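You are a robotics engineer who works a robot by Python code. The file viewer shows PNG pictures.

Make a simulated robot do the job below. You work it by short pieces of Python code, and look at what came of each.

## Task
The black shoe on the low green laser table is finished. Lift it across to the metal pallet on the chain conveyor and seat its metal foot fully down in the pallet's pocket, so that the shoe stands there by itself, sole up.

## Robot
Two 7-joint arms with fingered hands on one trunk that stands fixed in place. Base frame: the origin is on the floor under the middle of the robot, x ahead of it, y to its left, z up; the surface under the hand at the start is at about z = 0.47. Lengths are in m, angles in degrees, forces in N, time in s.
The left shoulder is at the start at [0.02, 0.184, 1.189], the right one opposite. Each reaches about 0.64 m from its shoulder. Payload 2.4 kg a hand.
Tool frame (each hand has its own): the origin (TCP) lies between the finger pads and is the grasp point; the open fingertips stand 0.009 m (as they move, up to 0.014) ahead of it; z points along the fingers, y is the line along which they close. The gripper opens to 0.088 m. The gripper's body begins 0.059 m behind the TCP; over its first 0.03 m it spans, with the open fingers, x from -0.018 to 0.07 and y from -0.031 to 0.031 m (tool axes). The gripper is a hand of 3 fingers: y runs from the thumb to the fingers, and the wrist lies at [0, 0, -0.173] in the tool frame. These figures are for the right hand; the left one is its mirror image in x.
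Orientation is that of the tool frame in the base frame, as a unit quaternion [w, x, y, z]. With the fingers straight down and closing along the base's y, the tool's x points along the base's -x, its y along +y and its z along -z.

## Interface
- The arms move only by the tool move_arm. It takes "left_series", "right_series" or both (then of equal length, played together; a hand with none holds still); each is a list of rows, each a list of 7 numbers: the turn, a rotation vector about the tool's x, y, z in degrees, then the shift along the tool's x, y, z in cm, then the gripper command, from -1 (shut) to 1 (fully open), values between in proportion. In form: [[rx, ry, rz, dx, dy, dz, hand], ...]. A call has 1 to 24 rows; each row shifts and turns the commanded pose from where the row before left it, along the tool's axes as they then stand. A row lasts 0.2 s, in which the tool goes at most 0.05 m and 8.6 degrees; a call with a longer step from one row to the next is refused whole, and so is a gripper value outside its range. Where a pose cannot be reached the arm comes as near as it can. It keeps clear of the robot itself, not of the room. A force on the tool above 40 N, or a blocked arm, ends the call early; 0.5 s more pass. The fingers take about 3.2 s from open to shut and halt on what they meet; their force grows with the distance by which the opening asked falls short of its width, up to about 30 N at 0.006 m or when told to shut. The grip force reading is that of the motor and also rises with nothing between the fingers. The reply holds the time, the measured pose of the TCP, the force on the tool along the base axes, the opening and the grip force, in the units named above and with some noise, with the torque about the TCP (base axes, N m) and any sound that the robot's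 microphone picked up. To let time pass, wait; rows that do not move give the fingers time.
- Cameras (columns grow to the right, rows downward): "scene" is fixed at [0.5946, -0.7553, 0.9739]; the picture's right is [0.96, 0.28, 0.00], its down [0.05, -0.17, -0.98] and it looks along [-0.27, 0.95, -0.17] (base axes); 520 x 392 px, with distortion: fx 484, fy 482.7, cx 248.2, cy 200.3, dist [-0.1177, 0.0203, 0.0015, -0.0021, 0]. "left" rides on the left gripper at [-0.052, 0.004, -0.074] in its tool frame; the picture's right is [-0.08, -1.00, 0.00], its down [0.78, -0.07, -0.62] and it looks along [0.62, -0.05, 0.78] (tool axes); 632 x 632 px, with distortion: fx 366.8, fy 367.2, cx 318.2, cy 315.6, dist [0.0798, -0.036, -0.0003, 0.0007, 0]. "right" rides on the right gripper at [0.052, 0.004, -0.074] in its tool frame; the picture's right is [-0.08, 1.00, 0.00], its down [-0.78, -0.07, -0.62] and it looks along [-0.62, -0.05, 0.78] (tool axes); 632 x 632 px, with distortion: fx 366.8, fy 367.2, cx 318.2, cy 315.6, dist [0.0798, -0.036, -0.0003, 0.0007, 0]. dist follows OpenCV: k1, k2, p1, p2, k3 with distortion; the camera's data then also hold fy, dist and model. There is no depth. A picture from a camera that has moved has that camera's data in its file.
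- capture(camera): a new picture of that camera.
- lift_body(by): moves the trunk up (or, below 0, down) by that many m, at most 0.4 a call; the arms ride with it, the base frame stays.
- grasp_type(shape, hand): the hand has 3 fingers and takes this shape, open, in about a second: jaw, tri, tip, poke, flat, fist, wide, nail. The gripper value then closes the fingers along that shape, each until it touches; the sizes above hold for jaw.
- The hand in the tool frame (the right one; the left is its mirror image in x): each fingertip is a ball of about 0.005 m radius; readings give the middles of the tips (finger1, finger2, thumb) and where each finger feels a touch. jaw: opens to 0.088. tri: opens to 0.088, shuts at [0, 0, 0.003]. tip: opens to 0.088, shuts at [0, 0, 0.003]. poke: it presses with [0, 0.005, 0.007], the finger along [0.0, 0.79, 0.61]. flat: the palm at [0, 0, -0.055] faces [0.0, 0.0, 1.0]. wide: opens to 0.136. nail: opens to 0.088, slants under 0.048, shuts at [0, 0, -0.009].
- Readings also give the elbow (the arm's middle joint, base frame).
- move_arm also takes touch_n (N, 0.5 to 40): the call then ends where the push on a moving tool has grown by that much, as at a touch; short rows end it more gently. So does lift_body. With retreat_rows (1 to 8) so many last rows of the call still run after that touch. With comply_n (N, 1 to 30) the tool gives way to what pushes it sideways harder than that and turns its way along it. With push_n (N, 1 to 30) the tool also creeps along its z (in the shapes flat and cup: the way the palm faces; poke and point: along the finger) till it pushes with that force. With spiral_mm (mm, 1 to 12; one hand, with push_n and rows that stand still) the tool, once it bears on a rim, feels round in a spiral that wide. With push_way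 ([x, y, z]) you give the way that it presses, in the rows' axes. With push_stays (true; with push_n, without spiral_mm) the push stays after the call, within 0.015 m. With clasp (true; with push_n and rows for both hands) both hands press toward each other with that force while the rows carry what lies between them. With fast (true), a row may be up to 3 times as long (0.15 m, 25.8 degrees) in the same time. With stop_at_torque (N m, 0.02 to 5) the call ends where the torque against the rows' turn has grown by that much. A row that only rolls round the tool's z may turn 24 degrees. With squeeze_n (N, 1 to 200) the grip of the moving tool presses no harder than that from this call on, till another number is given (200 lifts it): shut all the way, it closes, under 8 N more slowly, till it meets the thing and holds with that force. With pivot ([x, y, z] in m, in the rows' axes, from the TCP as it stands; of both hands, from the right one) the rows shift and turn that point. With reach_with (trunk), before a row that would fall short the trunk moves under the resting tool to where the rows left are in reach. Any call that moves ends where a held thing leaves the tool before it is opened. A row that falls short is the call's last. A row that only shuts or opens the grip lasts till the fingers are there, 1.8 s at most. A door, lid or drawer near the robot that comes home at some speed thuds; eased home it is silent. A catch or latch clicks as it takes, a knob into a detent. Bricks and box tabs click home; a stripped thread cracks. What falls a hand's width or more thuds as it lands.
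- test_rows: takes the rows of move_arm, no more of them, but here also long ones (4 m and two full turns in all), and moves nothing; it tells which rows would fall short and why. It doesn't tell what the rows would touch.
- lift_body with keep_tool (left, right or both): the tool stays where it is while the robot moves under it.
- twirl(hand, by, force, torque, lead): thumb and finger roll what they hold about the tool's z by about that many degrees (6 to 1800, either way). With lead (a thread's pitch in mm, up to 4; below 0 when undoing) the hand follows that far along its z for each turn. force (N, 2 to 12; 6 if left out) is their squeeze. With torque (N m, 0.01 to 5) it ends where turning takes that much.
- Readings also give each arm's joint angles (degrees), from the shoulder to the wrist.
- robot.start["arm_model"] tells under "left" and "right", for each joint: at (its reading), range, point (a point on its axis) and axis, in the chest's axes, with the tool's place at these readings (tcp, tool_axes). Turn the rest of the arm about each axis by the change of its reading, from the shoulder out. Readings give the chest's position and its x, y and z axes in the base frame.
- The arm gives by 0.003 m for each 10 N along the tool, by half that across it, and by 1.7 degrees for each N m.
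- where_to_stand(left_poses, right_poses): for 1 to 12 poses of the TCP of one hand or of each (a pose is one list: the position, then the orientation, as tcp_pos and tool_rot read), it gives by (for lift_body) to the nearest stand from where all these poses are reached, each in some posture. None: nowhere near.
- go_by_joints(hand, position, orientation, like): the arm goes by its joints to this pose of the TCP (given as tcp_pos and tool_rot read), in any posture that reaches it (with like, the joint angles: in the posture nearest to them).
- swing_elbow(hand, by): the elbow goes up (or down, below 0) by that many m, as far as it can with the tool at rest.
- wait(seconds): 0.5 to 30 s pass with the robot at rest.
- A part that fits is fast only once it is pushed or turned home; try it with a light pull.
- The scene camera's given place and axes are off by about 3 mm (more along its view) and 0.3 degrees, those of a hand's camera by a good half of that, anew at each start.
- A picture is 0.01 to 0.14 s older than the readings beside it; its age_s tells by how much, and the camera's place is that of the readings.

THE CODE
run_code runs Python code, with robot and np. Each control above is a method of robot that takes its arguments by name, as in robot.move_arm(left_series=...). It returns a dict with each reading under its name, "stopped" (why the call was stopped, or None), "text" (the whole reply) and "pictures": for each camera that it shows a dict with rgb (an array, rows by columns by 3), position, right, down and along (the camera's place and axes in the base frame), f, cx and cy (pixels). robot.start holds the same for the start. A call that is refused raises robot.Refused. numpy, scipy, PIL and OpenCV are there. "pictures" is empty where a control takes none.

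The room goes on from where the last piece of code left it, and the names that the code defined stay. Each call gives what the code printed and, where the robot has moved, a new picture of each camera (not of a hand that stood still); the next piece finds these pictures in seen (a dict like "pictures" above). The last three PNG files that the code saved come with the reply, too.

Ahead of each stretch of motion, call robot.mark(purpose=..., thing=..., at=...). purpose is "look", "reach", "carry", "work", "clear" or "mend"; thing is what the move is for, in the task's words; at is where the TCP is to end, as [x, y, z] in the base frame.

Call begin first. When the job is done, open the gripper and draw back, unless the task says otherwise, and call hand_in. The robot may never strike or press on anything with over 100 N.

Request:
begin()

```text
The code runs in /workdir/runs/start0.
time_s: 0.0
left_tcp_pos: [0.3137, 0.3171, 0.9961]
left_tool_rot: [0.001, 0.0, 1.0, 0.0]
left_contact_force: [-0.1, 0.2, -0.7]
left_torque: [-0.02, 0.0, 0.01]
left_gripper_width: 0.0878
left_grip_force: 0.1
left_shape: jaw
left_fingertips: [[-0.0079, 0.0486, 0.0031], [0.0077, 0.0491, 0.0025], [0.0003, -0.0499, 0.0038]]
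left_joint angles: [138.1, 14.9, -19.4, 104.4, 4.5, -31.7, 62.0]
left_elbow: [0.1896, 0.254, 1.3445]
right_tcp_pos: [0.363, -0.3029, 1.0228]
right_tool_rot: [0.0, 0.0, 1.0, 0.0]
right_contact_force: [0.8, 0.0, -0.1]
right_torque: [-0.01, -0.02, 0.03]
right_gripper_width: 0.0879
right_grip_force: 0.0
right_shape: jaw
right_fingertips: [[0.0075, 0.0491, 0.0047], [-0.0073, 0.0491, 0.0043], [0.0002, -0.05, 0.0042]]
right_joint angles: [137.1, 28.5, 2.2, 89.8, -30.1, -48.4, -87.6]
right_elbow: [0.1822, -0.2967, 1.3264]
trunk travel left (down, up): [-0.402, 0.428]
chest position: [0.0001, -0.0006, 1.1889]
chest axes: [[1.0, -0.0002, -0.0003], [0.0002, 1.0, 0.0], [0.0003, 0.0, 1.0]]
at 0 s; pictures: scene, right, left
```

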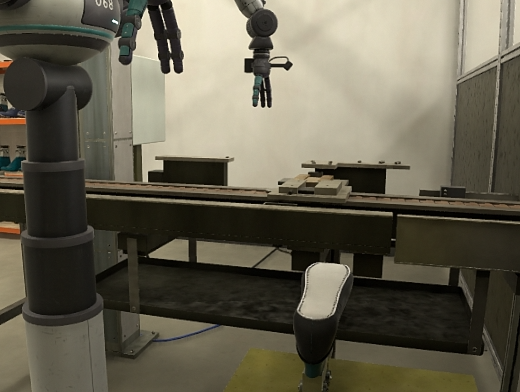

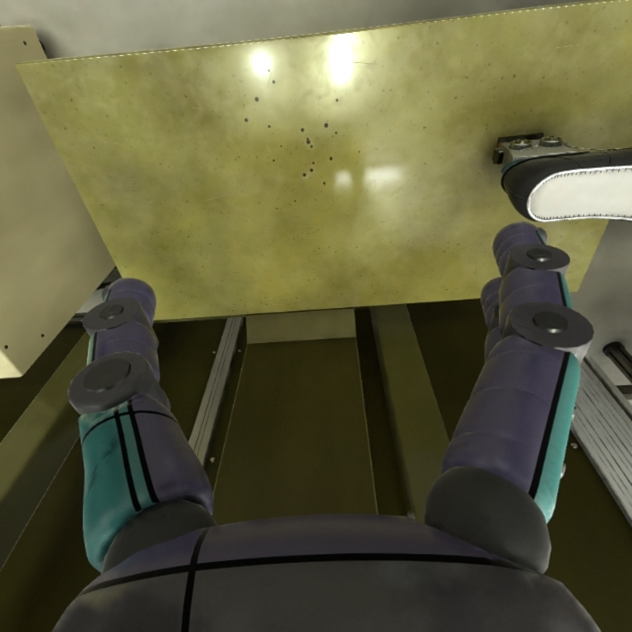

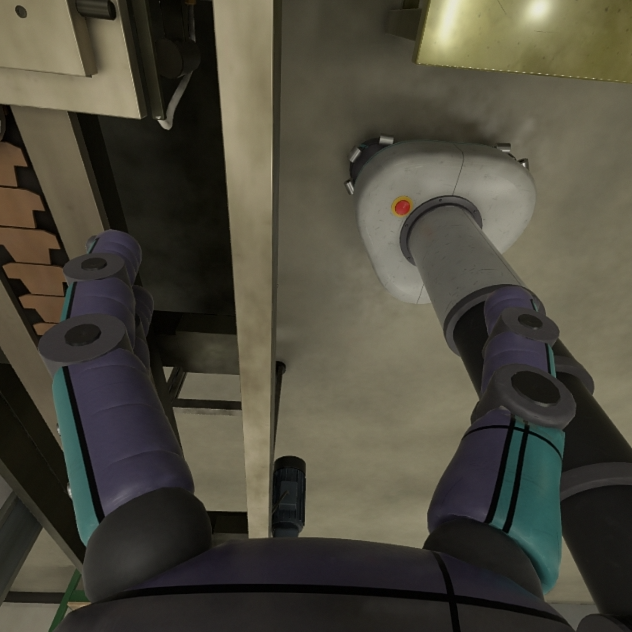

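```python
import cv2, json
from PIL import Image
S=robot.start
print(S.keys())
for k,v in S['pictures'].items():
    print(k,{a:(b if a!='rgb' else b.shape) for a,b in v.items()})
print(S['arm_model'])
def save(rgb,name,box=None,scale=1):
    im=Image.fromarray(np.asarray(rgb).astype(np.uint8))
    if box: im=im.crop(box)
    im=im.resize((int(im.width*scale),int(im.height*scale)),Image.LANCZOS)
    im.save(name)
P0=S['pictures']
save(P0['scene']['rgb'],'a.png',(240,140,420,240),6)
save(P0['scene']['rgb'],'b.png',(250,240,410,392),6)
save(P0['right']['rgb'],'c.png',(452,100,632,260),6)
```

```text
dict_keys(['stopped', 'text', 'time_s', 'left_tcp_pos', 'left_tool_rot', 'left_contact_force', 'left_torque', 'left_gripper_width', 'left_grip_force', 'left_shape', 'left_fingertips', 'left_joint angles', 'left_elbow', 'right_tcp_pos', 'right_tool_rot', 'right_contact_force', 'right_torque', 'right_gripper_width', 'right_grip_force', 'right_shape', 'right_fingertips', 'right_joint angles', 'right_elbow', 'trunk travel left (down, up)', 'chest position', 'chest axes', 'pictures', 'arm_model'])
scene {'position': array([ 0.5946, -0.7553,  0.9739]), 'right': array([0.9611, 0.2762, 0.    ]), 'down': array([ 0.0482, -0.1678, -0.9846]), 'along': array([-0.272 ,  0.9463, -0.1746]), 'f': 484.0, 'cx': 248.2, 'cy': 200.3, 'fy': 482.7, 'dist': array([-0.1177,  0.0203,  0.0015, -0.0021,  0.    ]), 'model': 'radial', 'age_s': 0.107, 'rgb': (392, 520, 3)}
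right {'position': array([ 0.3112, -0.299 ,  1.0962]), 'right': array([0.0835, 0.9965, 0.0012]), 'down': array([ 0.78  , -0.0661,  0.6222]), 'along': array([ 0.6201, -0.0509, -0.7829]), 'f': 366.8, 'cx': 318.2, 'cy': 315.6, 'fy': 367.2, 'dist': array([ 0.0798, -0.036 , -0.0003,  0.0007,  0.    ]), 'model': 'radial', 'age_s': 0.121, 'rgb': (632, 632, 3)}
left {'position': array([0.3654, 0.3204, 1.069 ]), 'right': array([ 8.480e-02, -9.964e-01, -9.000e-04]), 'down': array([-0.7809, -0.067 ,  0.6211]), 'along': array([-0.6189, -0.052 , -0.7838]), 'f': 366.8, 'cx': 318.2, 'cy': 315.6, 'fy': 367.2, 'dist': array([ 0.0798, -0.036 , -0.0003,  0.0007,  0.    ]), 'model': 'radial', 'age_s': 0.085, 'rgb': (632, 632, 3)}
{'left': {'at': [138.09, 14.91, -19.39, 104.44, 4.5, -31.67, 61.98], 'range': [[-66.0, 170.0], [-23.0, 147.0], [-147.0, 147.0], [2.0, 144.0], [-164.0, 164.0], [-115.0, 115.0], [-172.0, 172.0]], 'point': [[0.0197, 0.1232, 0.0002], [0.0197, 0.1843, 0.0002], [0.066, 0.2028, 0.0519], [0.1909, 0.2543, 0.1541], [0.2443, 0.2803, 0.1077], [0.3139, 0.3173, -0.02], [0.3139, 0.3173, -0.075]], 'axis': [[0.0, -1.0, 0.0], [-0.7444, 0.0, 0.6677], [-0.6452, -0.2573, -0.7193], [-0.4092, 0.9115, 0.041], [-0.4638, -0.2465, 0.851], [0.4696, -0.8829, 0.0001], [-0.0003, 0.0, 1.0]], 'slides': [False, False, False, False, False, False, False], 'tcp': [0.314, 0.3174, -0.1931], 'tool_axes': [[-1.0, 0.0002, -0.0003], [0.0002, 1.0, 0.0], [0.0003, 0.0, -1.0]]}, 'right': {'at': [137.15, 28.46, 2.18, 89.8, -30.07, -48.38, -87.6], 'range': [[-66.0, 170.0], [-23.0, 147.0], [-147.0, 147.0], [2.0, 144.0], [-164.0, 164.0], [-115.0, 115.0], [-172.0, 172.0]], 'point': [[0.0197, -0.1232, 0.0002], [0.0197, -0.1843, 0.0002], [0.0626, -0.2185, 0.0465], [0.1822, -0.2974, 0.137], [0.2506, -0.3077, 0.107], [0.3627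, -0.3029, 0.0074], [0.3628, -0.3029, -0.0476]], 'axis': [[0.0, -1.0, 0.0], [0.7333, 0.0, -0.6799], [0.5977, -0.4766, 0.6447], [0.2958, 0.8785, 0.3751], [0.7472, 0.0318, -0.6638], [0.0422, -0.9991, -0.0004], [0.0005, 0.0004, -1.0]], 'slides': [False, False, False, False, False, False, False], 'tcp': [0.3628, -0.3028, -0.1657], 'tool_axes': [[-1.0, -0.0003, -0.0005], [-0.0003, 1.0, 0.0004], [0.0005, 0.0004, -1.0]]}}
at 0 s; pictures: a.png, b.png, c.png
```

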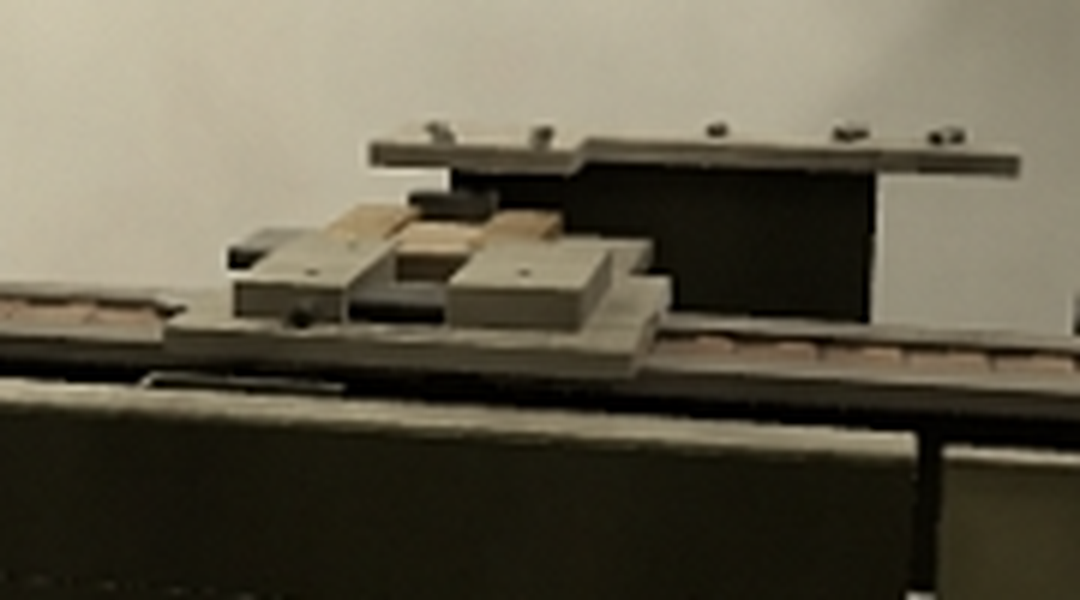

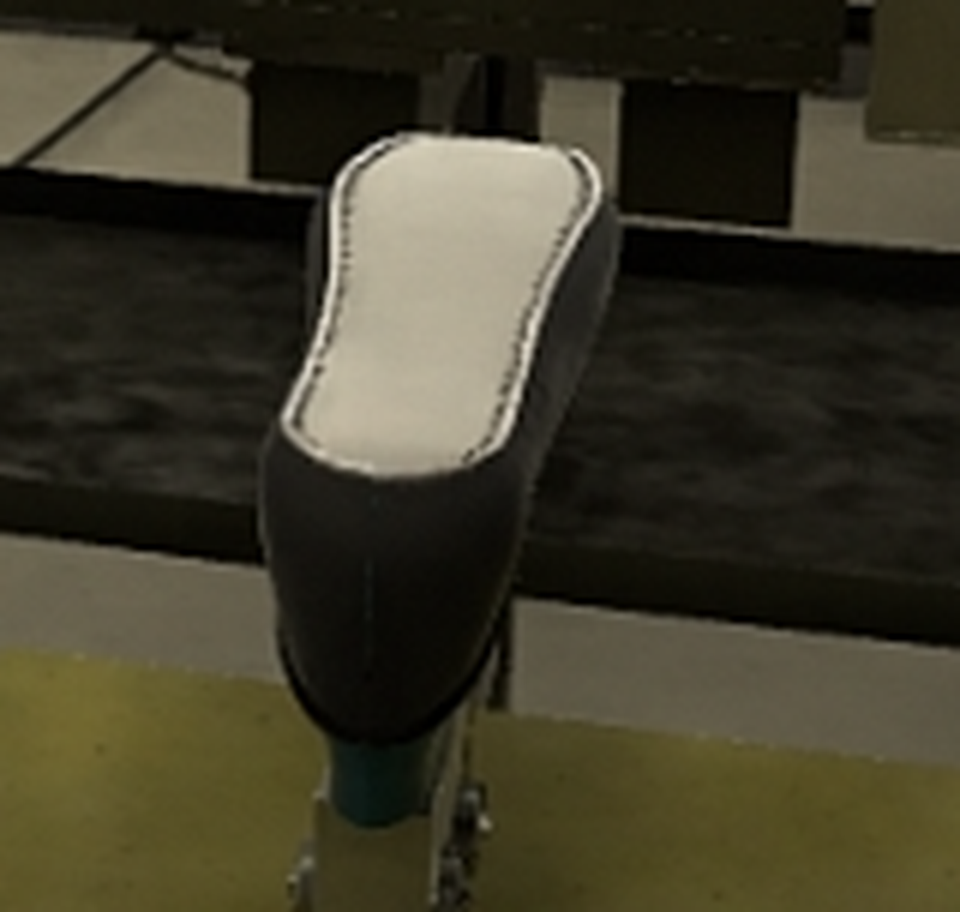

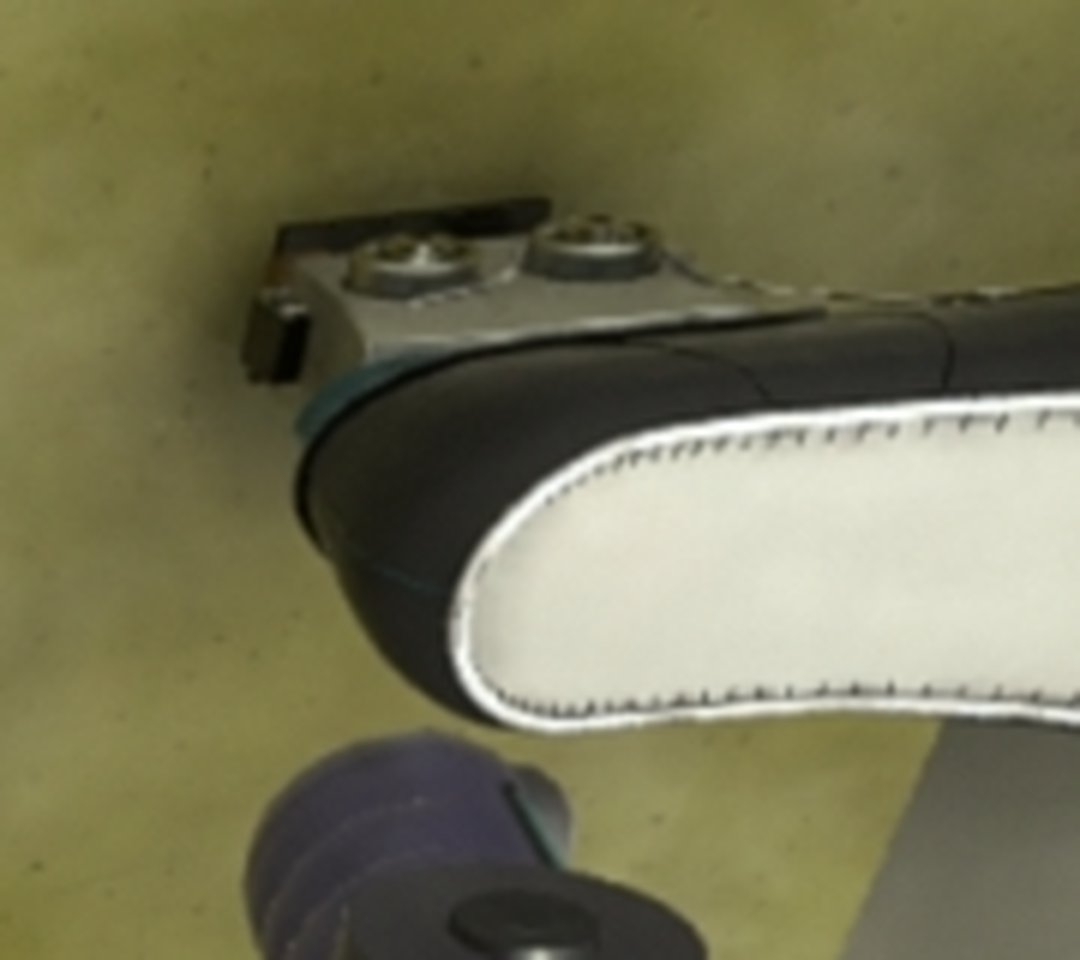

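```python
from scipy.spatial.transform import Rotation as Rot
np.set_printoptions(precision=4,suppress=True)
def KD(p): return np.array([[p['f'],0,p['cx']],[0,p['fy'],p['cy']],[0,0,1.]]),np.array(p['dist'],float)
def RM(p): return np.stack([p['right'],p['down'],p['along']],1)
def ray(p,u,v):
    K,D=KD(p)
    x=cv2.undistortPointsIter(np.array([[[u,v]]],float),K,D,None,None,(3,100,1e-9))[0,0]
    d=RM(p)@np.array([x[0],x[1],1]); return np.array(p['position'],float),d/np.linalg.norm(d)
def onz(p,u,v,z):
    o,d=ray(p,u,v); return o+d*(z-o[2])/d[2]
def onax(p,u,v,ax,val):
    o,d=ray(p,u,v); return o+d*(val-o[ax])/d[ax]
def proj(p,X):
    K,D=KD(p); X=np.atleast_2d(np.array(X,float))
    c=(X-p['position'])@RM(p)
    return cv2.projectPoints(c,np.zeros(3),np.zeros(3),K,D)[0][:,0]
def tri(*obs):
    A=np.zeros((3,3));b=np.zeros(3);rs=[]
    for p,u,v in obs:
        o,d=ray(p,u,v);M=np.eye(3)-np.outer(d,d);A+=M;b+=M@o;rs.append((o,M))
    X=np.linalg.solve(A,b)
    return X,[round(float(np.linalg.norm(M@(X-o))),4) for o,M in rs]
sc,r0,l0=P0['scene'],P0['right'],P0['left']
# heel of sole
print('heel',tri((sc,250+378/6,240+477/6),(r0,452+452/6,100+620/6)))
print('teal bottom',tri((sc,250+372/6,240+828/6),(r0,452+300/6,100+430/6)))
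for z in (0.47,):
    for uv in [(17,64),(157,320),(579,291),(609,220),(452+280/6,100+228/6),(452+548/6,100+200/6),(452+250/6,100+380/6)]: print(uv,onz(r0,*uv,z))
    print('scene table',onz(sc,250,349,z),onz(sc,480,376,z))
    print('left table',onz(l0,417,63,z))
save(l0['rgb'],'a.png',(0,0,300,300),3)
save(sc['rgb'],'b.png',None,2.5)
```

```text
heel (array([ 0.5013, -0.0698,  0.6694]), [0.0015, 0.0015])
teal bottom (array([ 0.5006, -0.0584,  0.5629]), [0.0004, 0.0004])
(17, 64) [ 0.3334 -0.7152  0.47  ]
(157, 320) [ 0.7898 -0.6896  0.47  ]
(579, 291) [0.7887 0.1885 0.47  ]
(609, 220) [0.6372 0.186  0.47  ]
(498.6666666666667, 138.0) [ 0.4823 -0.0332  0.47  ]
(543.3333333333334, 133.33333333333334) [0.4826 0.032  0.47  ]
(493.6666666666667, 163.33333333333334) [ 0.5195 -0.0324  0.47  ]
scene table [0.3293 0.1827 0.47  ] [0.8047 0.1819 0.47  ]
left table [0.3272 0.1869 0.47  ]
at 0 s; pictures: a.png, b.png
```

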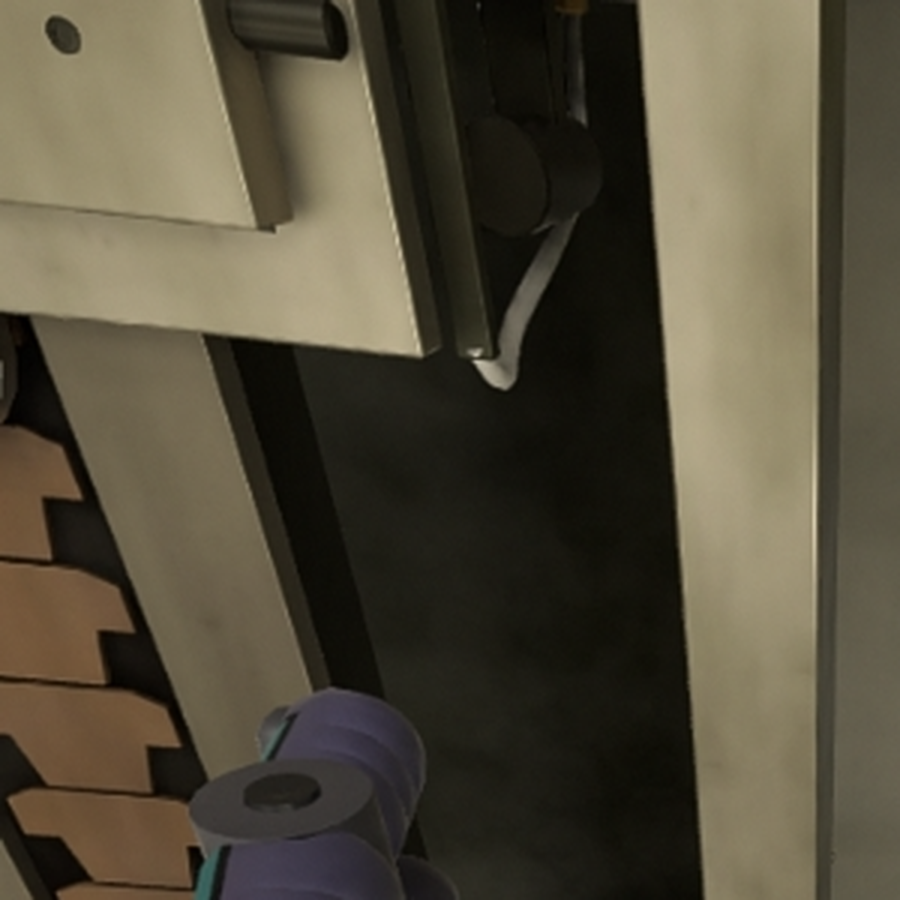

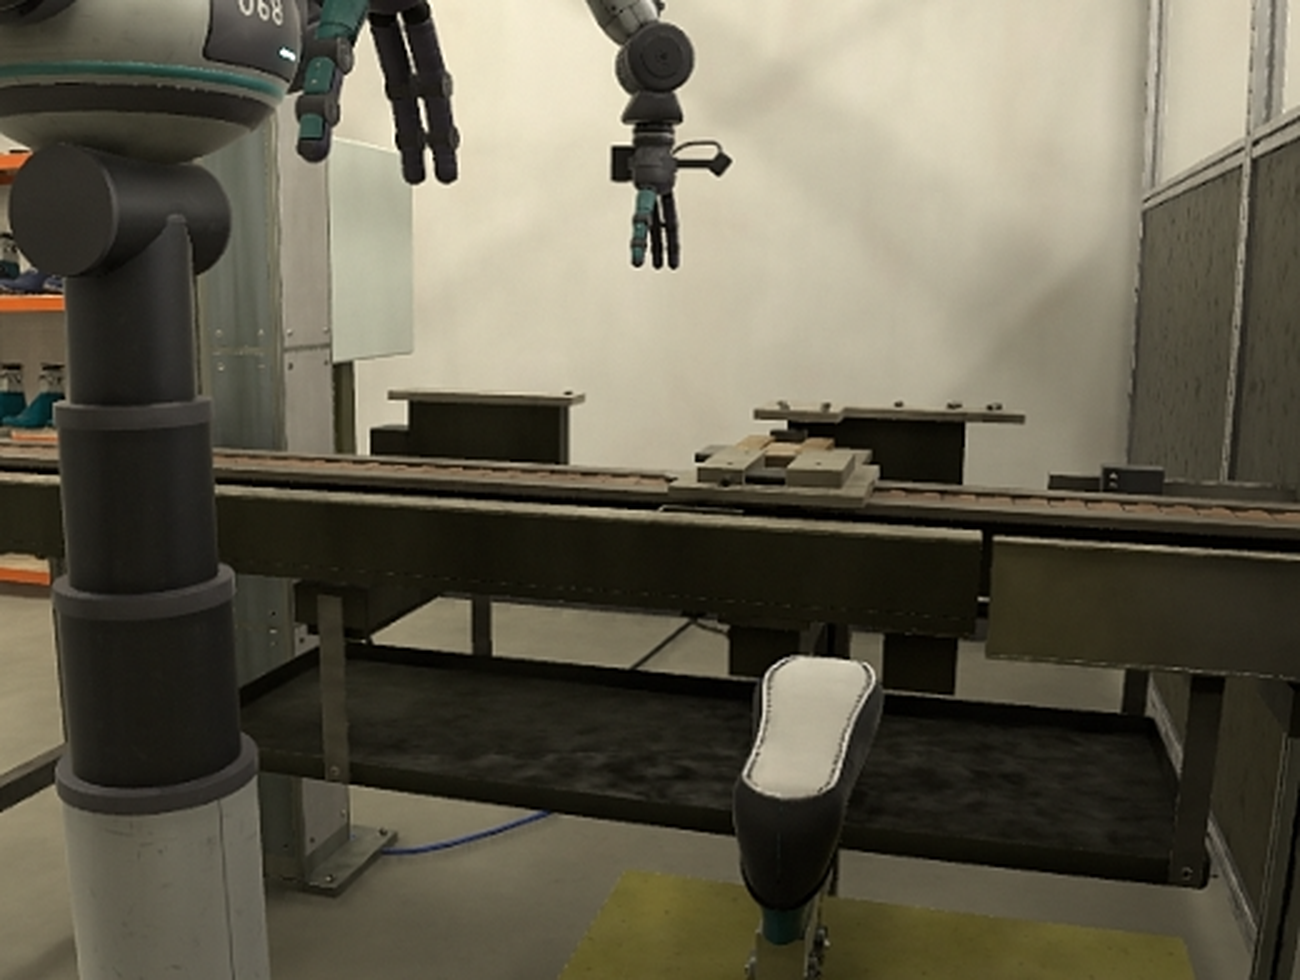

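```python
def s6(u,v): return (sc,240+u/6-0.42,140+v/6-0.42)
print('plate corner',tri(s6(165,325),(l0,422/3,355/3)))
print('block corner',tri(s6(235,283),(l0,256/3,226/3)))
print('block hole',tri(s6(312,272),(l0,63/3,35/3)))
print('pin',tri(s6(298,316),(l0,337/3,30/3)))
zb=tri(s6(235,283),(l0,256/3,226/3))[0][2]
for n,uv in dict(L_nl=(235,283),L_nr=(347,288),L_fr=(400,238),R_nl=(447,287),R_nr=(582,292),R_fr=(612,248),Rhole=(524,272),back_l=(396,252),back_r=(470,255),far=(413,222)).items():
    print(n,onz(*s6(*uv),zb))
for n,uv in dict(heelL=(283,425),heelR=(510,440),waistL=(330,290),waistR=(545,310),ballL=(335,185),ballR=(603,180),toeL=(400,133),toeR=(570,147)).items():
    print(n,onz(sc,250+uv[0]/6-.42,240+uv[1]/6-.42,0.67))
```

```text
plate corner (array([0.2997, 0.4413, 0.7729]), [0.0016, 0.0016])
block corner (array([0.3247, 0.4637, 0.789 ]), [0.0022, 0.0022])
block hole (array([0.3534, 0.49  , 0.7911]), [0.0023, 0.0023])
pin (array([0.3575, 0.4429, 0.7789]), [0.0016, 0.0016])
L_nl [0.327  0.4635 0.789 ]
L_nr [0.3764 0.4628 0.789 ]
L_fr [0.3717 0.6321 0.789 ]
R_nl [0.4174 0.478  0.789 ]
R_nr [0.4752 0.4802 0.789 ]
R_fr [0.4747 0.6258 0.789 ]
Rhole [0.4439 0.5332 0.789 ]
back_l [0.3781 0.5819 0.789 ]
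back_r [0.4129 0.5817 0.789 ]
far [0.3681 0.6955 0.789 ]
heelL [ 0.4704 -0.0457  0.67  ]
heelR [ 0.5294 -0.0402  0.67  ]
waistL [0.4654 0.0581 0.67  ]
waistR [0.5291 0.0578 0.67  ]
ballL [0.4506 0.1565 0.67  ]
ballR [0.5362 0.1849 0.67  ]
toeL [0.4631 0.2197 0.67  ]
toeR [0.5223 0.2188 0.67  ]
at 0 s; pictures: none, as the robot has not moved
```

```python
def q2R(q): return Rot.from_quat([q[1],q[2],q[3],q[0]])
def R2q(R): x=R.as_quat(); return [float(x[3]),float(x[0]),float(x[1]),float(x[2])]
def tooltri(p,tcp,q,u,v,xval):
    o,d=ray(p,u,v);R=q2R(q);o=R.inv().apply(o-np.array(tcp));d=R.inv().apply(d);return o+d*(xval-o[0])/d[0]
for n,uv,x in [('th dist',(113,312),.008),('th mid',(108,375),.009),('th base',(160,535),.009),('f dist',(540,255),.016),('f mid',(549,322),.017),('f base',(490,520),.017)]:
    print(n,tooltri(r0,S['right_tcp_pos'],S['right_tool_rot'],*uv,x))
Rdown=Rot.from_matrix(np.array([[0,1,0],[1,0,0],[0,0,-1.]]).T)
def Rg(th,ph=0,yaw=0): return Rot.from_euler('z',yaw,degrees=True)*Rot.from_euler('x',ph,degrees=True)*Rot.from_euler('y',-th,degrees=True)*Rdown
for th in (0,10,15,20,25,30):
    R=Rg(th);q=R2q(R)
    a=robot.where_to_stand(left_poses=[[0.5,0.02,0.64]+q]);b=robot.where_to_stand(left_poses=[[0.397,0.54,0.945]+q,[0.397,0.54,0.99]+q])
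    print(th,R.apply([0,0,1]),a['text'],'|',b['text'])
```

```text
th dist [ 0.008  -0.0422 -0.0124]
th mid [ 0.009  -0.0342 -0.0313]
th base [ 0.009 -0.017 -0.056]
f dist [ 0.016   0.0399 -0.0153]
f mid [ 0.017   0.0323 -0.0342]
f base [ 0.017   0.0157 -0.059 ]
0 [ 0.  0. -1.] by: None | by: None
10 [ 0.1736  0.     -0.9848] by: None | by: None
15 [ 0.2588  0.     -0.9659] by: None | by: None
20 [ 0.342   0.     -0.9397] by: None | by: None
25 [ 0.4226  0.     -0.9063] by: -0.4 | by: None
30 [ 0.5    0.    -0.866] by: -0.4 | by: None
at 0 s; pictures: scene
```

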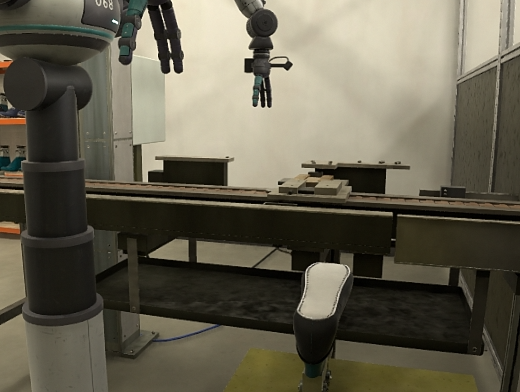

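```python
def mkrows(p0,R0,poses,grip):
    rows=[];p=np.array(p0,float);R=R0
    for i,(p1,R1) in enumerate(poses):
        g=grip[i] if hasattr(grip,'__len__') else grip
        rv=(R.inv()*R1).as_rotvec(degrees=True);d=R.inv().apply(np.array(p1)-p)*100
        rows.append([float(a) for a in (*rv,*d,g)]);p=np.array(p1,float);R=R1
    return rows
def line(p0,R0,p1,R1,n,ease=False):
    rv=(R0.inv()*R1).as_rotvec();out=[]
    for i in range(1,n+1):
        t=i/n
        if ease: t=0.5*t+0.5*(3*t*t-2*t**3)
        out.append((np.array(p0)+(np.array(p1)-np.array(p0))*t,R0*Rot.from_rotvec(rv*t)))
    return out
def show(r):
    for k in ('stopped','time_s','left_tcp_pos','left_tool_rot','left_contact_force','left_torque','left_gripper_width','left_grip_force','left_fingertips','left_joint angles','left_elbow','chest position'): print(k,r.get(k))
p0=np.array(S['left_tcp_pos']);R0=q2R(S['left_tool_rot'])
p1=np.array([0.385,0.31,0.97]);R1=Rg(0)
rows=mkrows(p0,R0,line(p0,R0,p1,R1,14,True),1)
print(robot.test_rows(left_series=rows)['text'])
robot.mark(purpose='reach',thing='black shoe',at=p1.tolist())
r=robot.move_arm(left_series=rows);show(r)
L1=r['pictures'].get('left');r1=r
```

```text
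every row is in reach
left fingertips at the last pose, as now bent (base frame): [[0.434, 0.302, 0.966], [0.434, 0.318, 0.966], [0.335, 0.31, 0.966]]
stopped None
time_s 3.3
left_tcp_pos [0.3845, 0.3107, 0.9687]
left_tool_rot [-0.002, 0.707, 0.707, -0.002]
left_contact_force [-0.3, -0.1, -0.2]
left_torque [-0.03, 0.0, -0.01]
left_gripper_width 0.0878
left_grip_force 0.1
left_fingertips [[-0.0079, 0.0486, 0.0031], [0.0077, 0.0491, 0.0025], [0.0003, -0.0499, 0.0038]]
left_joint angles [122.6, 26.8, 3.5, 78.4, -24.8, -45.0, -3.0]
left_elbow [0.2165, 0.2913, 1.2795]
chest position [0.0001, -0.0006, 1.1889]
at 3 s; pictures: scene, left
```

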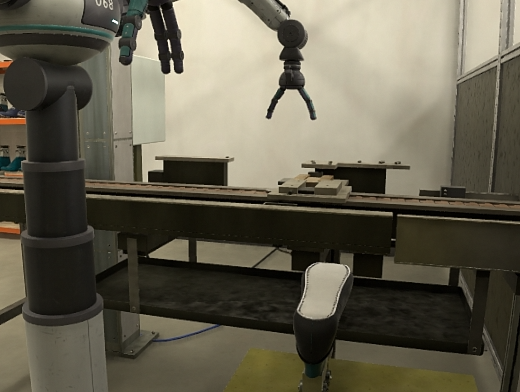

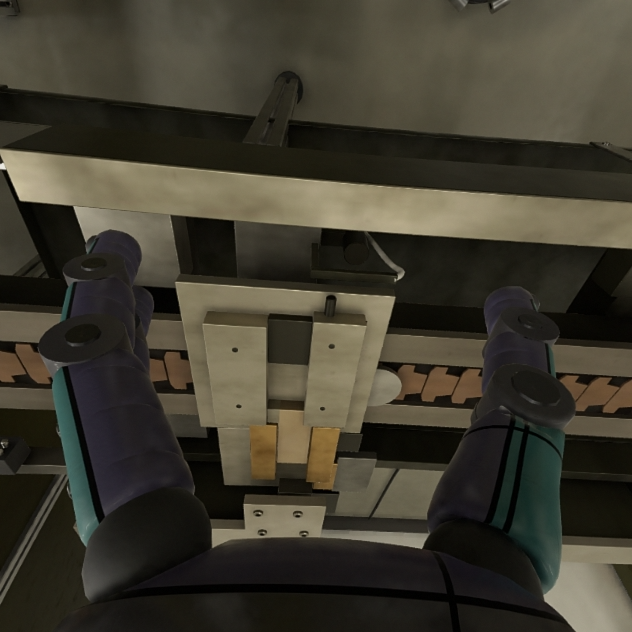

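```python
def avgcap(cam,n=6):
    ps=[robot.capture(camera=cam)['pictures'][cam] for i in range(n)]
    p=dict(ps[-1]);p['rgb']=np.mean([np.asarray(q['rgb'],float) for q in ps],0)
    for k in ('position','right','down','along'): p[k]=np.mean([q[k] for q in ps],0)
    return p
L1=avgcap('left');SC1=avgcap('scene')
print({k:L1[k] for k in ('position','right','down','along')})
def gam(rgb,g=0.7): return 255*(np.clip(np.asarray(rgb,float),0,255)/255)**g
save(gam(L1['rgb']),'a.png',(160,260,420,520),4)
save(gam(L1['rgb']),'b.png',(235,300,345,440),8)
save(gam(SC1['rgb']),'c.png',(260,160,360,210),12)
```

```text
{'position': array([0.3891, 0.258 , 1.0418]), 'right': array([-0.9964, -0.0846,  0.0064]), 'down': array([-0.0623,  0.7807,  0.6218]), 'along': array([-0.0576,  0.6192, -0.7831])}
at 3 s; pictures: a.png, b.png, c.png
```

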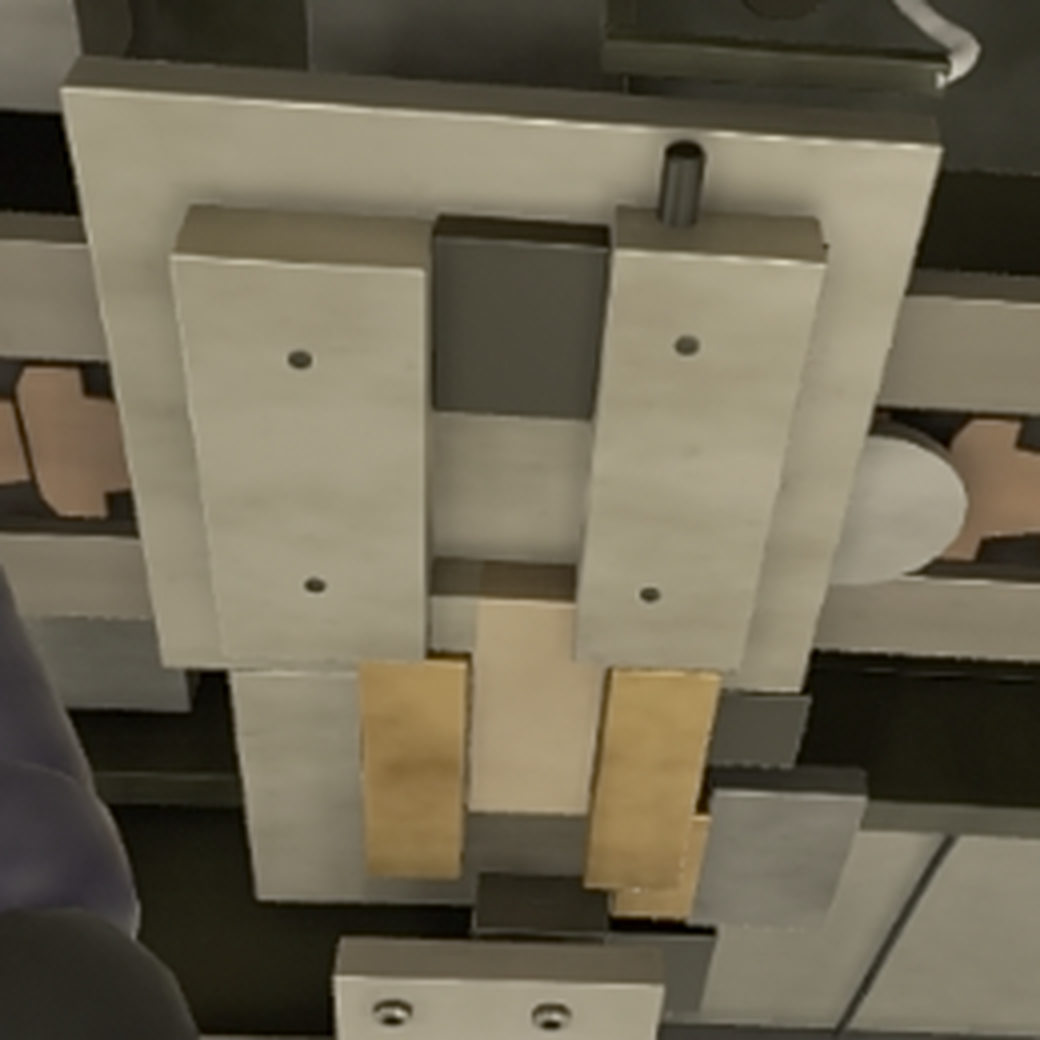

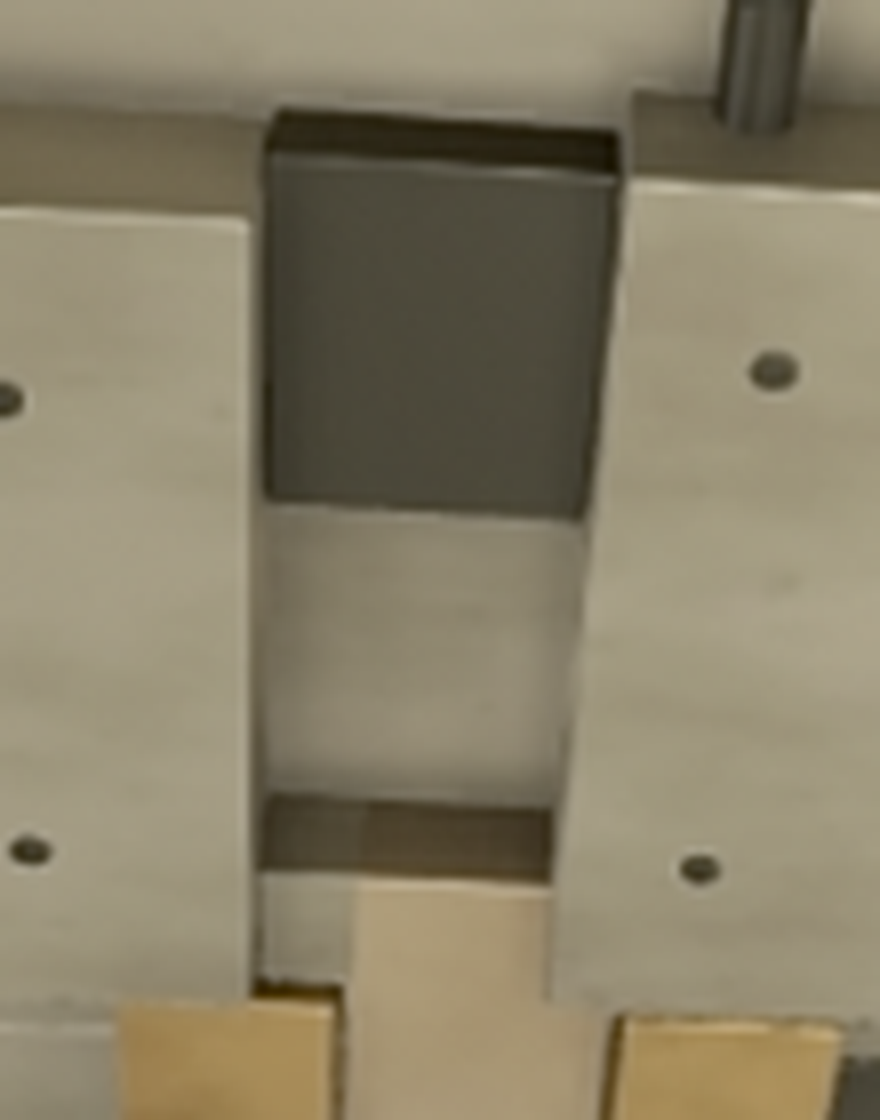

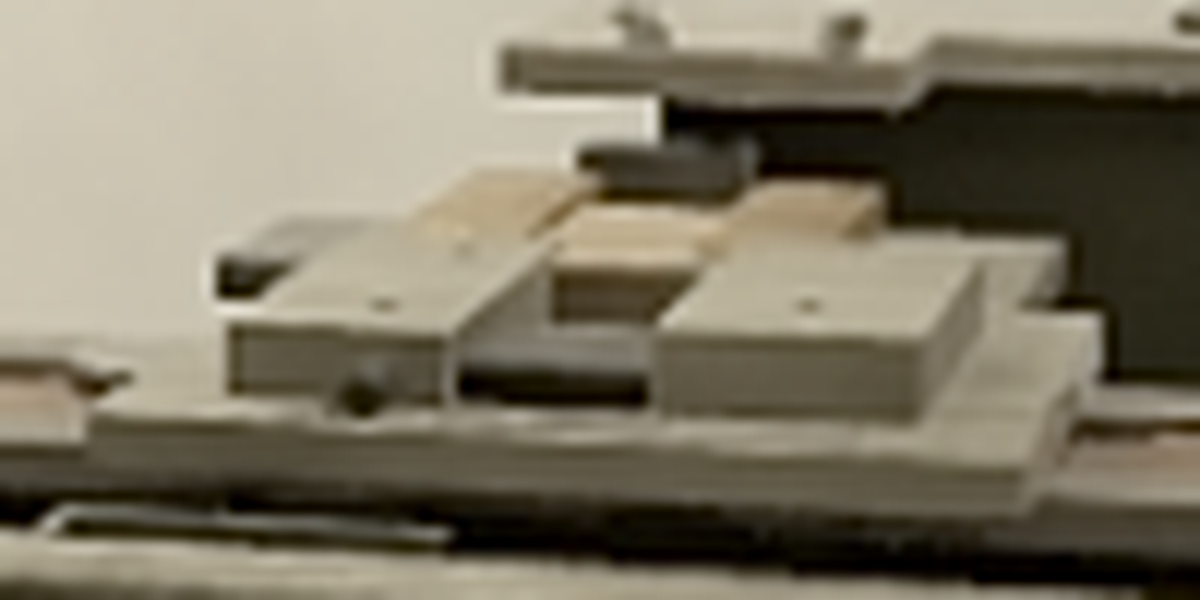

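```python
def Z(p,x0,y0,s): return lambda u,v:(p,x0+u/s-0.5,y0+v/s-0.5)
a4=Z(L1,160,260,4);b8=Z(L1,235,300,8);c12=Z(SC1,260,160,12);l3=Z(l0,0,0,3)
print('plate nl',tri(a4(941,147),c12(88,418)),tri(a4(941,147),l3(422,355)),tri(a4(941,147),c12(88,418),l3(422,355)))
print('plate nr',tri(a4(63,89),c12(1028,468)))
print('Lblock nl',tri(a4(825,263),c12(228,325)),tri(a4(825,263),l3(256,226)))
print('hole',tri(a4(686,345),c12(383,304)),tri(a4(686,345),l3(63,35)))
print('Lblock nr',tri(b8(630,182),c12(450,335)))
print('Rblock nl',tri(b8(248,222),c12(660,333)))
print('Rblock nr',tri(a4(173,255),c12(922,343)))
print('Rhole',tri(a4(300,359),c12(808,305)))
for zt in (0.787,0.790):
  print(zt)
  for n,uv in dict(Lnr=(630,182),Lfr=(548,1000),Rnl=(248,222),Rfl=(250,995),stop_top_R=(262,872),stop_top_L=(550,885)).items(): print(n,onz(*b8(*uv),zt))
for n,uv in dict(stop_bot_R=(268,795),stop_bot_L=(555,808),dark_bot_R=(278,110),dark_bot_L=(618,130),Lb=(633,92)).items(): print(n,onz(*b8(*uv),0.772))
for n,uv in dict(dnR=(268,155),dnL=(620,178),dfR=(268,502),dfL=(582,520)).items(): print(n,onz(*b8(*uv),0.780))
print('far plate',tri(a4(661,985),c12(502,48)),tri(a4(335,977),c12(912,66)))
```

```text
plate nl (array([0.3009, 0.4446, 0.7705]), [0.0011, 0.0011]) (array([0.301 , 0.4414, 0.7745]), [0.0024, 0.0024]) (array([0.3001, 0.4432, 0.771 ]), [0.0024, 0.0001, 0.0024])
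plate nr (array([0.4989, 0.4475, 0.7681]), [0.0017, 0.0017])
Lblock nl (array([0.3265, 0.4654, 0.7891]), [0.0005, 0.0005]) (array([0.3254, 0.4631, 0.7912]), [0.0023, 0.0023])
hole (array([0.3555, 0.4906, 0.7915]), [0.0003, 0.0003]) (array([0.3535, 0.4905, 0.7909]), [0.0023, 0.0023])
Lblock nr (array([0.3745, 0.466 , 0.7889]), [0.0002, 0.0002])
Rblock nl (array([0.4178, 0.4749, 0.7896]), [0.0012, 0.0012])
Rblock nr (array([0.4734, 0.4752, 0.7894]), [0.0017, 0.0017])
Rhole (array([0.4462, 0.5012, 0.793 ]), [0.0013, 0.0013])
0.787
Lnr [0.3742 0.4674 0.787 ]
Lfr [0.3743 0.62   0.787 ]
Rnl [0.4169 0.4767 0.787 ]
Rfl [0.4169 0.6218 0.787 ]
stop_top_R [0.4152 0.5939 0.787 ]
stop_top_L [0.3756 0.5939 0.787 ]
0.79
Lnr [0.3743 0.465  0.79  ]
Lfr [0.3745 0.6158 0.79  ]
Rnl [0.4166 0.4741 0.79  ]
Rfl [0.4166 0.6176 0.79  ]
stop_top_R [0.4149 0.5899 0.79  ]
stop_top_L [0.3757 0.5899 0.79  ]
stop_bot_R [0.416  0.5962 0.772 ]
stop_bot_L [0.3751 0.5961 0.772 ]
dark_bot_R [0.415  0.4722 0.772 ]
dark_bot_L [0.3753 0.472  0.772 ]
Lb [0.374  0.4662 0.772 ]
dnR [0.4153 0.4725 0.78  ]
dnL [0.3749 0.4727 0.78  ]
dfR [0.4153 0.5289 0.78  ]
dfL [0.3756 0.5291 0.78  ]
far plate (array([0.3396, 0.7299, 0.8248]), [0.0001, 0.0001]) (array([0.4428, 0.7408, 0.8214]), [0.002, 0.002])
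at 3 s; pictures: none, as the robot has not moved
```

```python
R0c=avgcap('right',10)
save(gam(R0c['rgb'],0.6),'a.png',(482,115,632,235),8)
SC1=avgcap('scene',10)
save(gam(SC1['rgb'],0.55),'b.png',(275,252,375,392),8)
save(gam(SC1['rgb'],0.6),'c.png',(252,50,332,130),12)
```

```text
at 3 s; pictures: a.png, b.png, c.png
```

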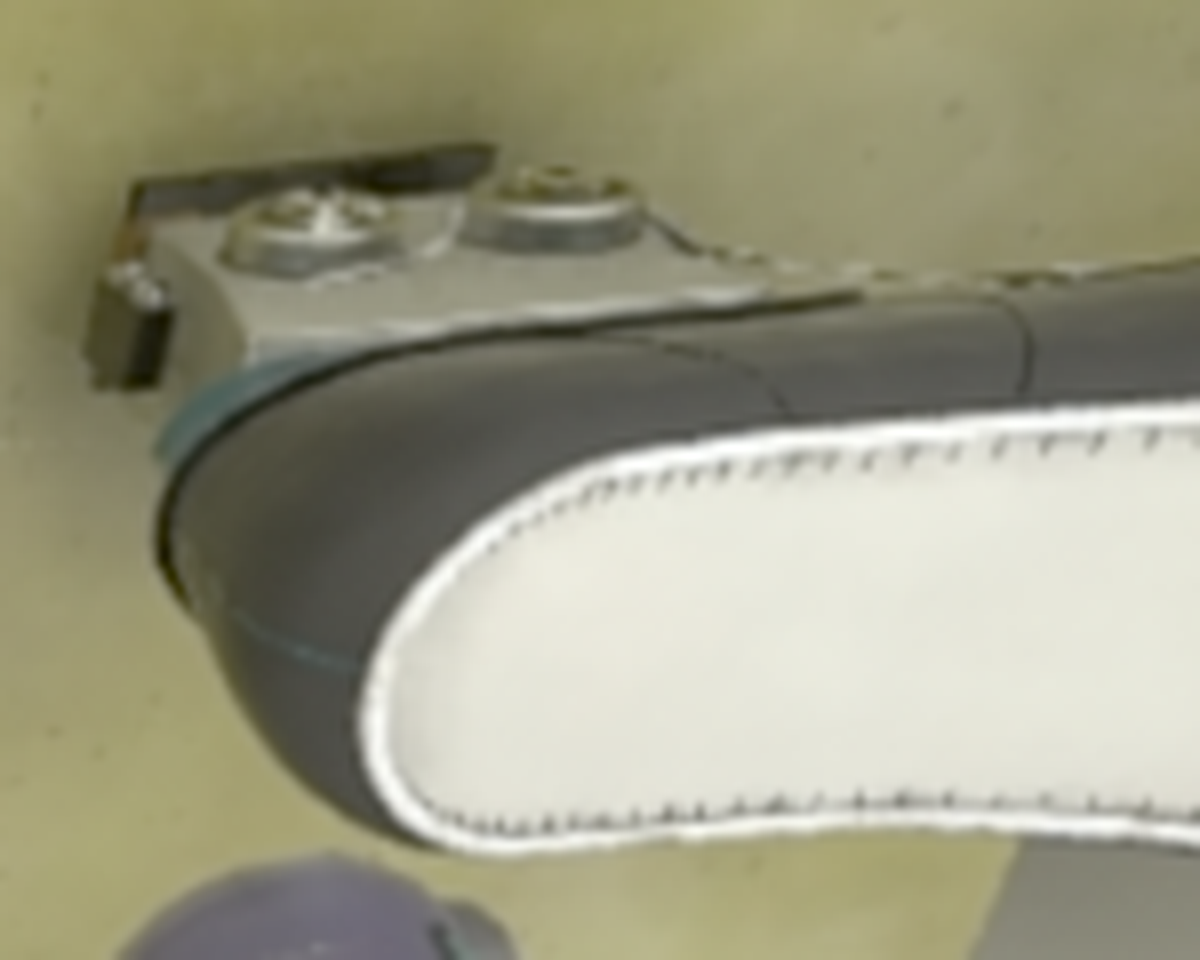

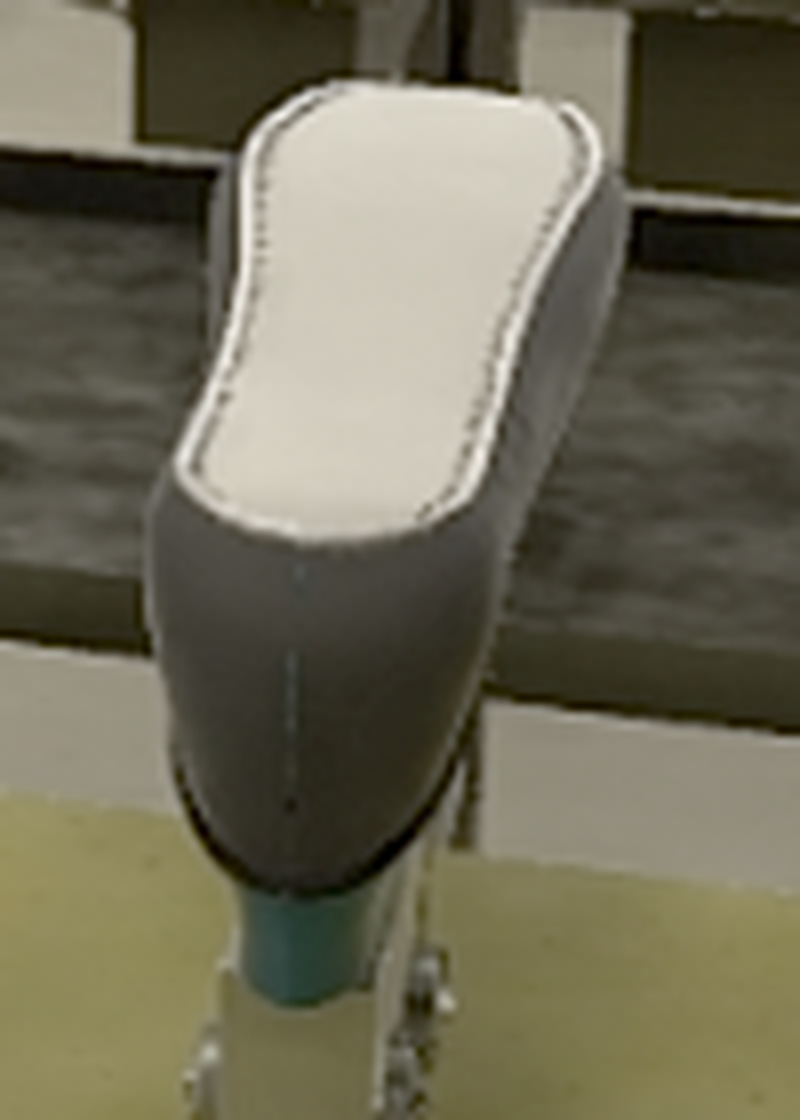

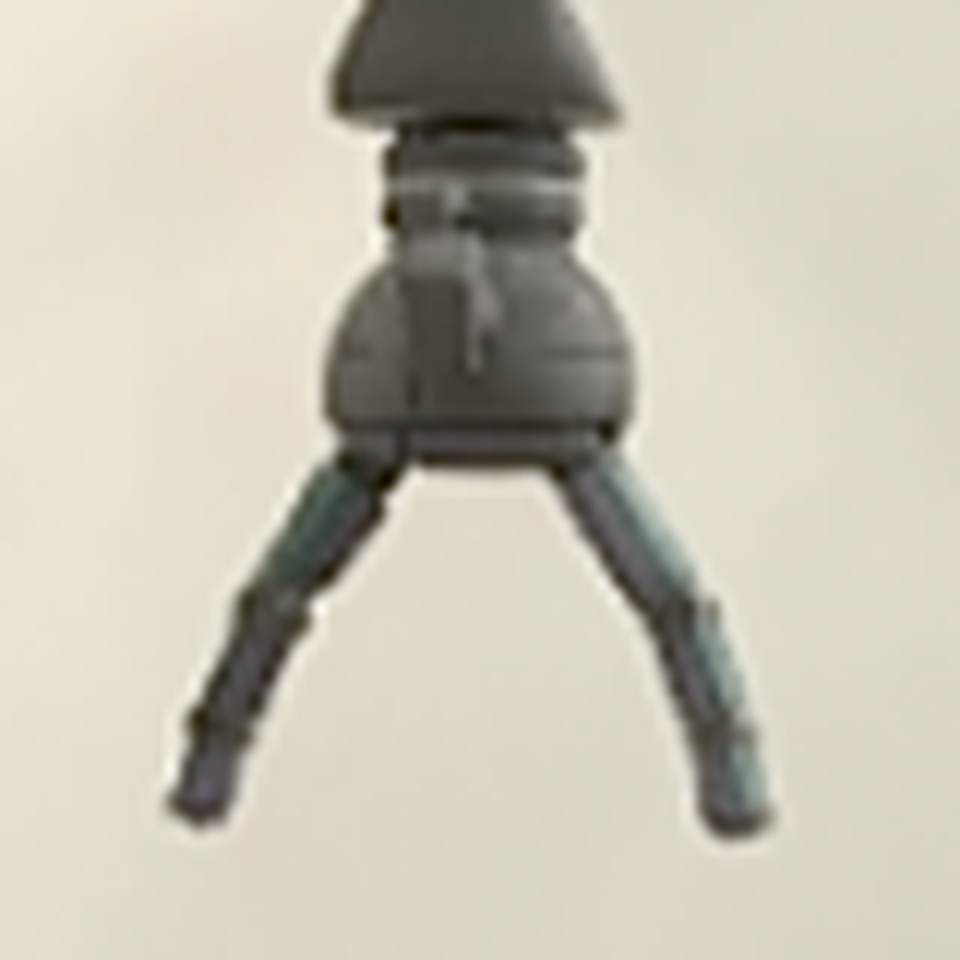

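```python
print('rail',onz(L1,300,177,0.75),onz(L1,300,225,0.75),onax(SC1,300,207,1,0.335))
def Rab(a,b,k=1.0):
    # wrist offset (-a,-b) from the TCP; k=1: closing axis nearest to x, k=0: no yaw in plan
    z=np.array([a,b,-np.sqrt(0.173**2-a*a-b*b)])/0.173
    y1=np.array([1.,0,0])-z[0]*z;y1/=np.linalg.norm(y1)
    y0=np.array([-z[2],0,z[0]]);y0/=np.linalg.norm(y0)
    y=k*y1+(1-k)*y0;y/=np.linalg.norm(y)
    return Rot.from_matrix(np.stack([np.cross(y,z),y,z],1))
for a in (0.07,0.075,0.08,0.085,0.09):
  for b in (0.04,0.05,0.06):
    q=R2q(Rab(a,b))
    A=robot.where_to_stand(left_poses=[[0.502,0.01,0.6385]+q]);B=robot.where_to_stand(left_poses=[[0.398,0.571,0.94]+q,[0.398,0.571,0.97]+q])
    print(a,b,round(np.hypot(0.4823-a,0.1737+b),4),A['text'],'|',round(np.hypot(0.3783-a,0.3873-b),4),B['text'])
```

```text
rail [0.3933 0.3533 0.75  ] [0.3913 0.3926 0.75  ] [0.4062 0.335  0.7631]
0.07 0.04 0.4644 by: None | 0.4644 by: None
0.07 0.05 0.4691 by: None | 0.457 by: None
0.07 0.06 0.4739 by: None | 0.4496 by: None
0.075 0.04 0.46 by: None | 0.4611 by: None
0.075 0.05 0.4647 by: None | 0.4536 by: None
0.075 0.06 0.4696 by: None | 0.4462 by: None
0.08 0.04 0.4555 by: None | 0.4578 by: None
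0.08 0.05 0.4603 by: None | 0.4503 by: None
0.08 0.06 0.4653 by: None | 0.4428 by: None
0.085 0.04 0.4511 by: None | 0.4546 by: None
0.085 0.05 0.4559 by: None | 0.447 by: None
0.085 0.06 0.4609 by: None | 0.4395 by: -0.1
0.09 0.04 0.4467 by: None | 0.4514 by: None
0.09 0.05 0.4516 by: None | 0.4437 by: None
0.09 0.06 0.4566 by: None | 0.4362 by: -0.1
at 3 s; pictures: scene
```

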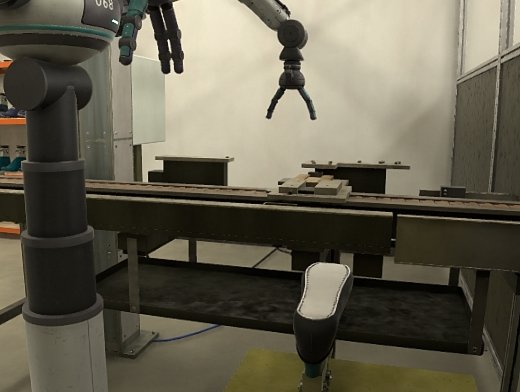

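```python
pc,Rc=p1.copy(),R1
for a,b in [(0.08,0.05),(0.085,0.05),(0.09,0.05),(0.095,0.045),(0.10,0.045),(0.105,0.045)]:
    R=Rab(a,b);zz=1.189-0.173*abs(R.apply([0,0,1])[2])
    for P in ([0.502,0.01,zz],[0.398,0.571,zz]):
        w=np.array(P)-R.apply([0,0,0.173])
        t=robot.test_rows(left_series=mkrows(pc,Rc,line(pc,Rc,P,R,4),1))['text']
        print(a,b,round(np.linalg.norm(w-[0.0197,0.1837,1.189]),4),t.split('left fingertips')[0])
```

```text
0.08 0.05 0.4603 every row is in reach

0.08 0.05 0.4503 every row is in reach

0.085 0.05 0.4559 every row is in reach

0.085 0.05 0.447 every row is in reach

0.09 0.05 0.4516 every row is in reach

0.09 0.05 0.4437 every row is in reach

0.095 0.045 0.4448 every row is in reach

0.095 0.045 0.4443 every row is in reach

0.1 0.045 0.4404 every row is in reach

0.1 0.045 0.4412 every row is in reach

0.105 0.045 0.4361 every row is in reach

0.105 0.045 0.438 every row is in reach
at 3 s; pictures: scene
```

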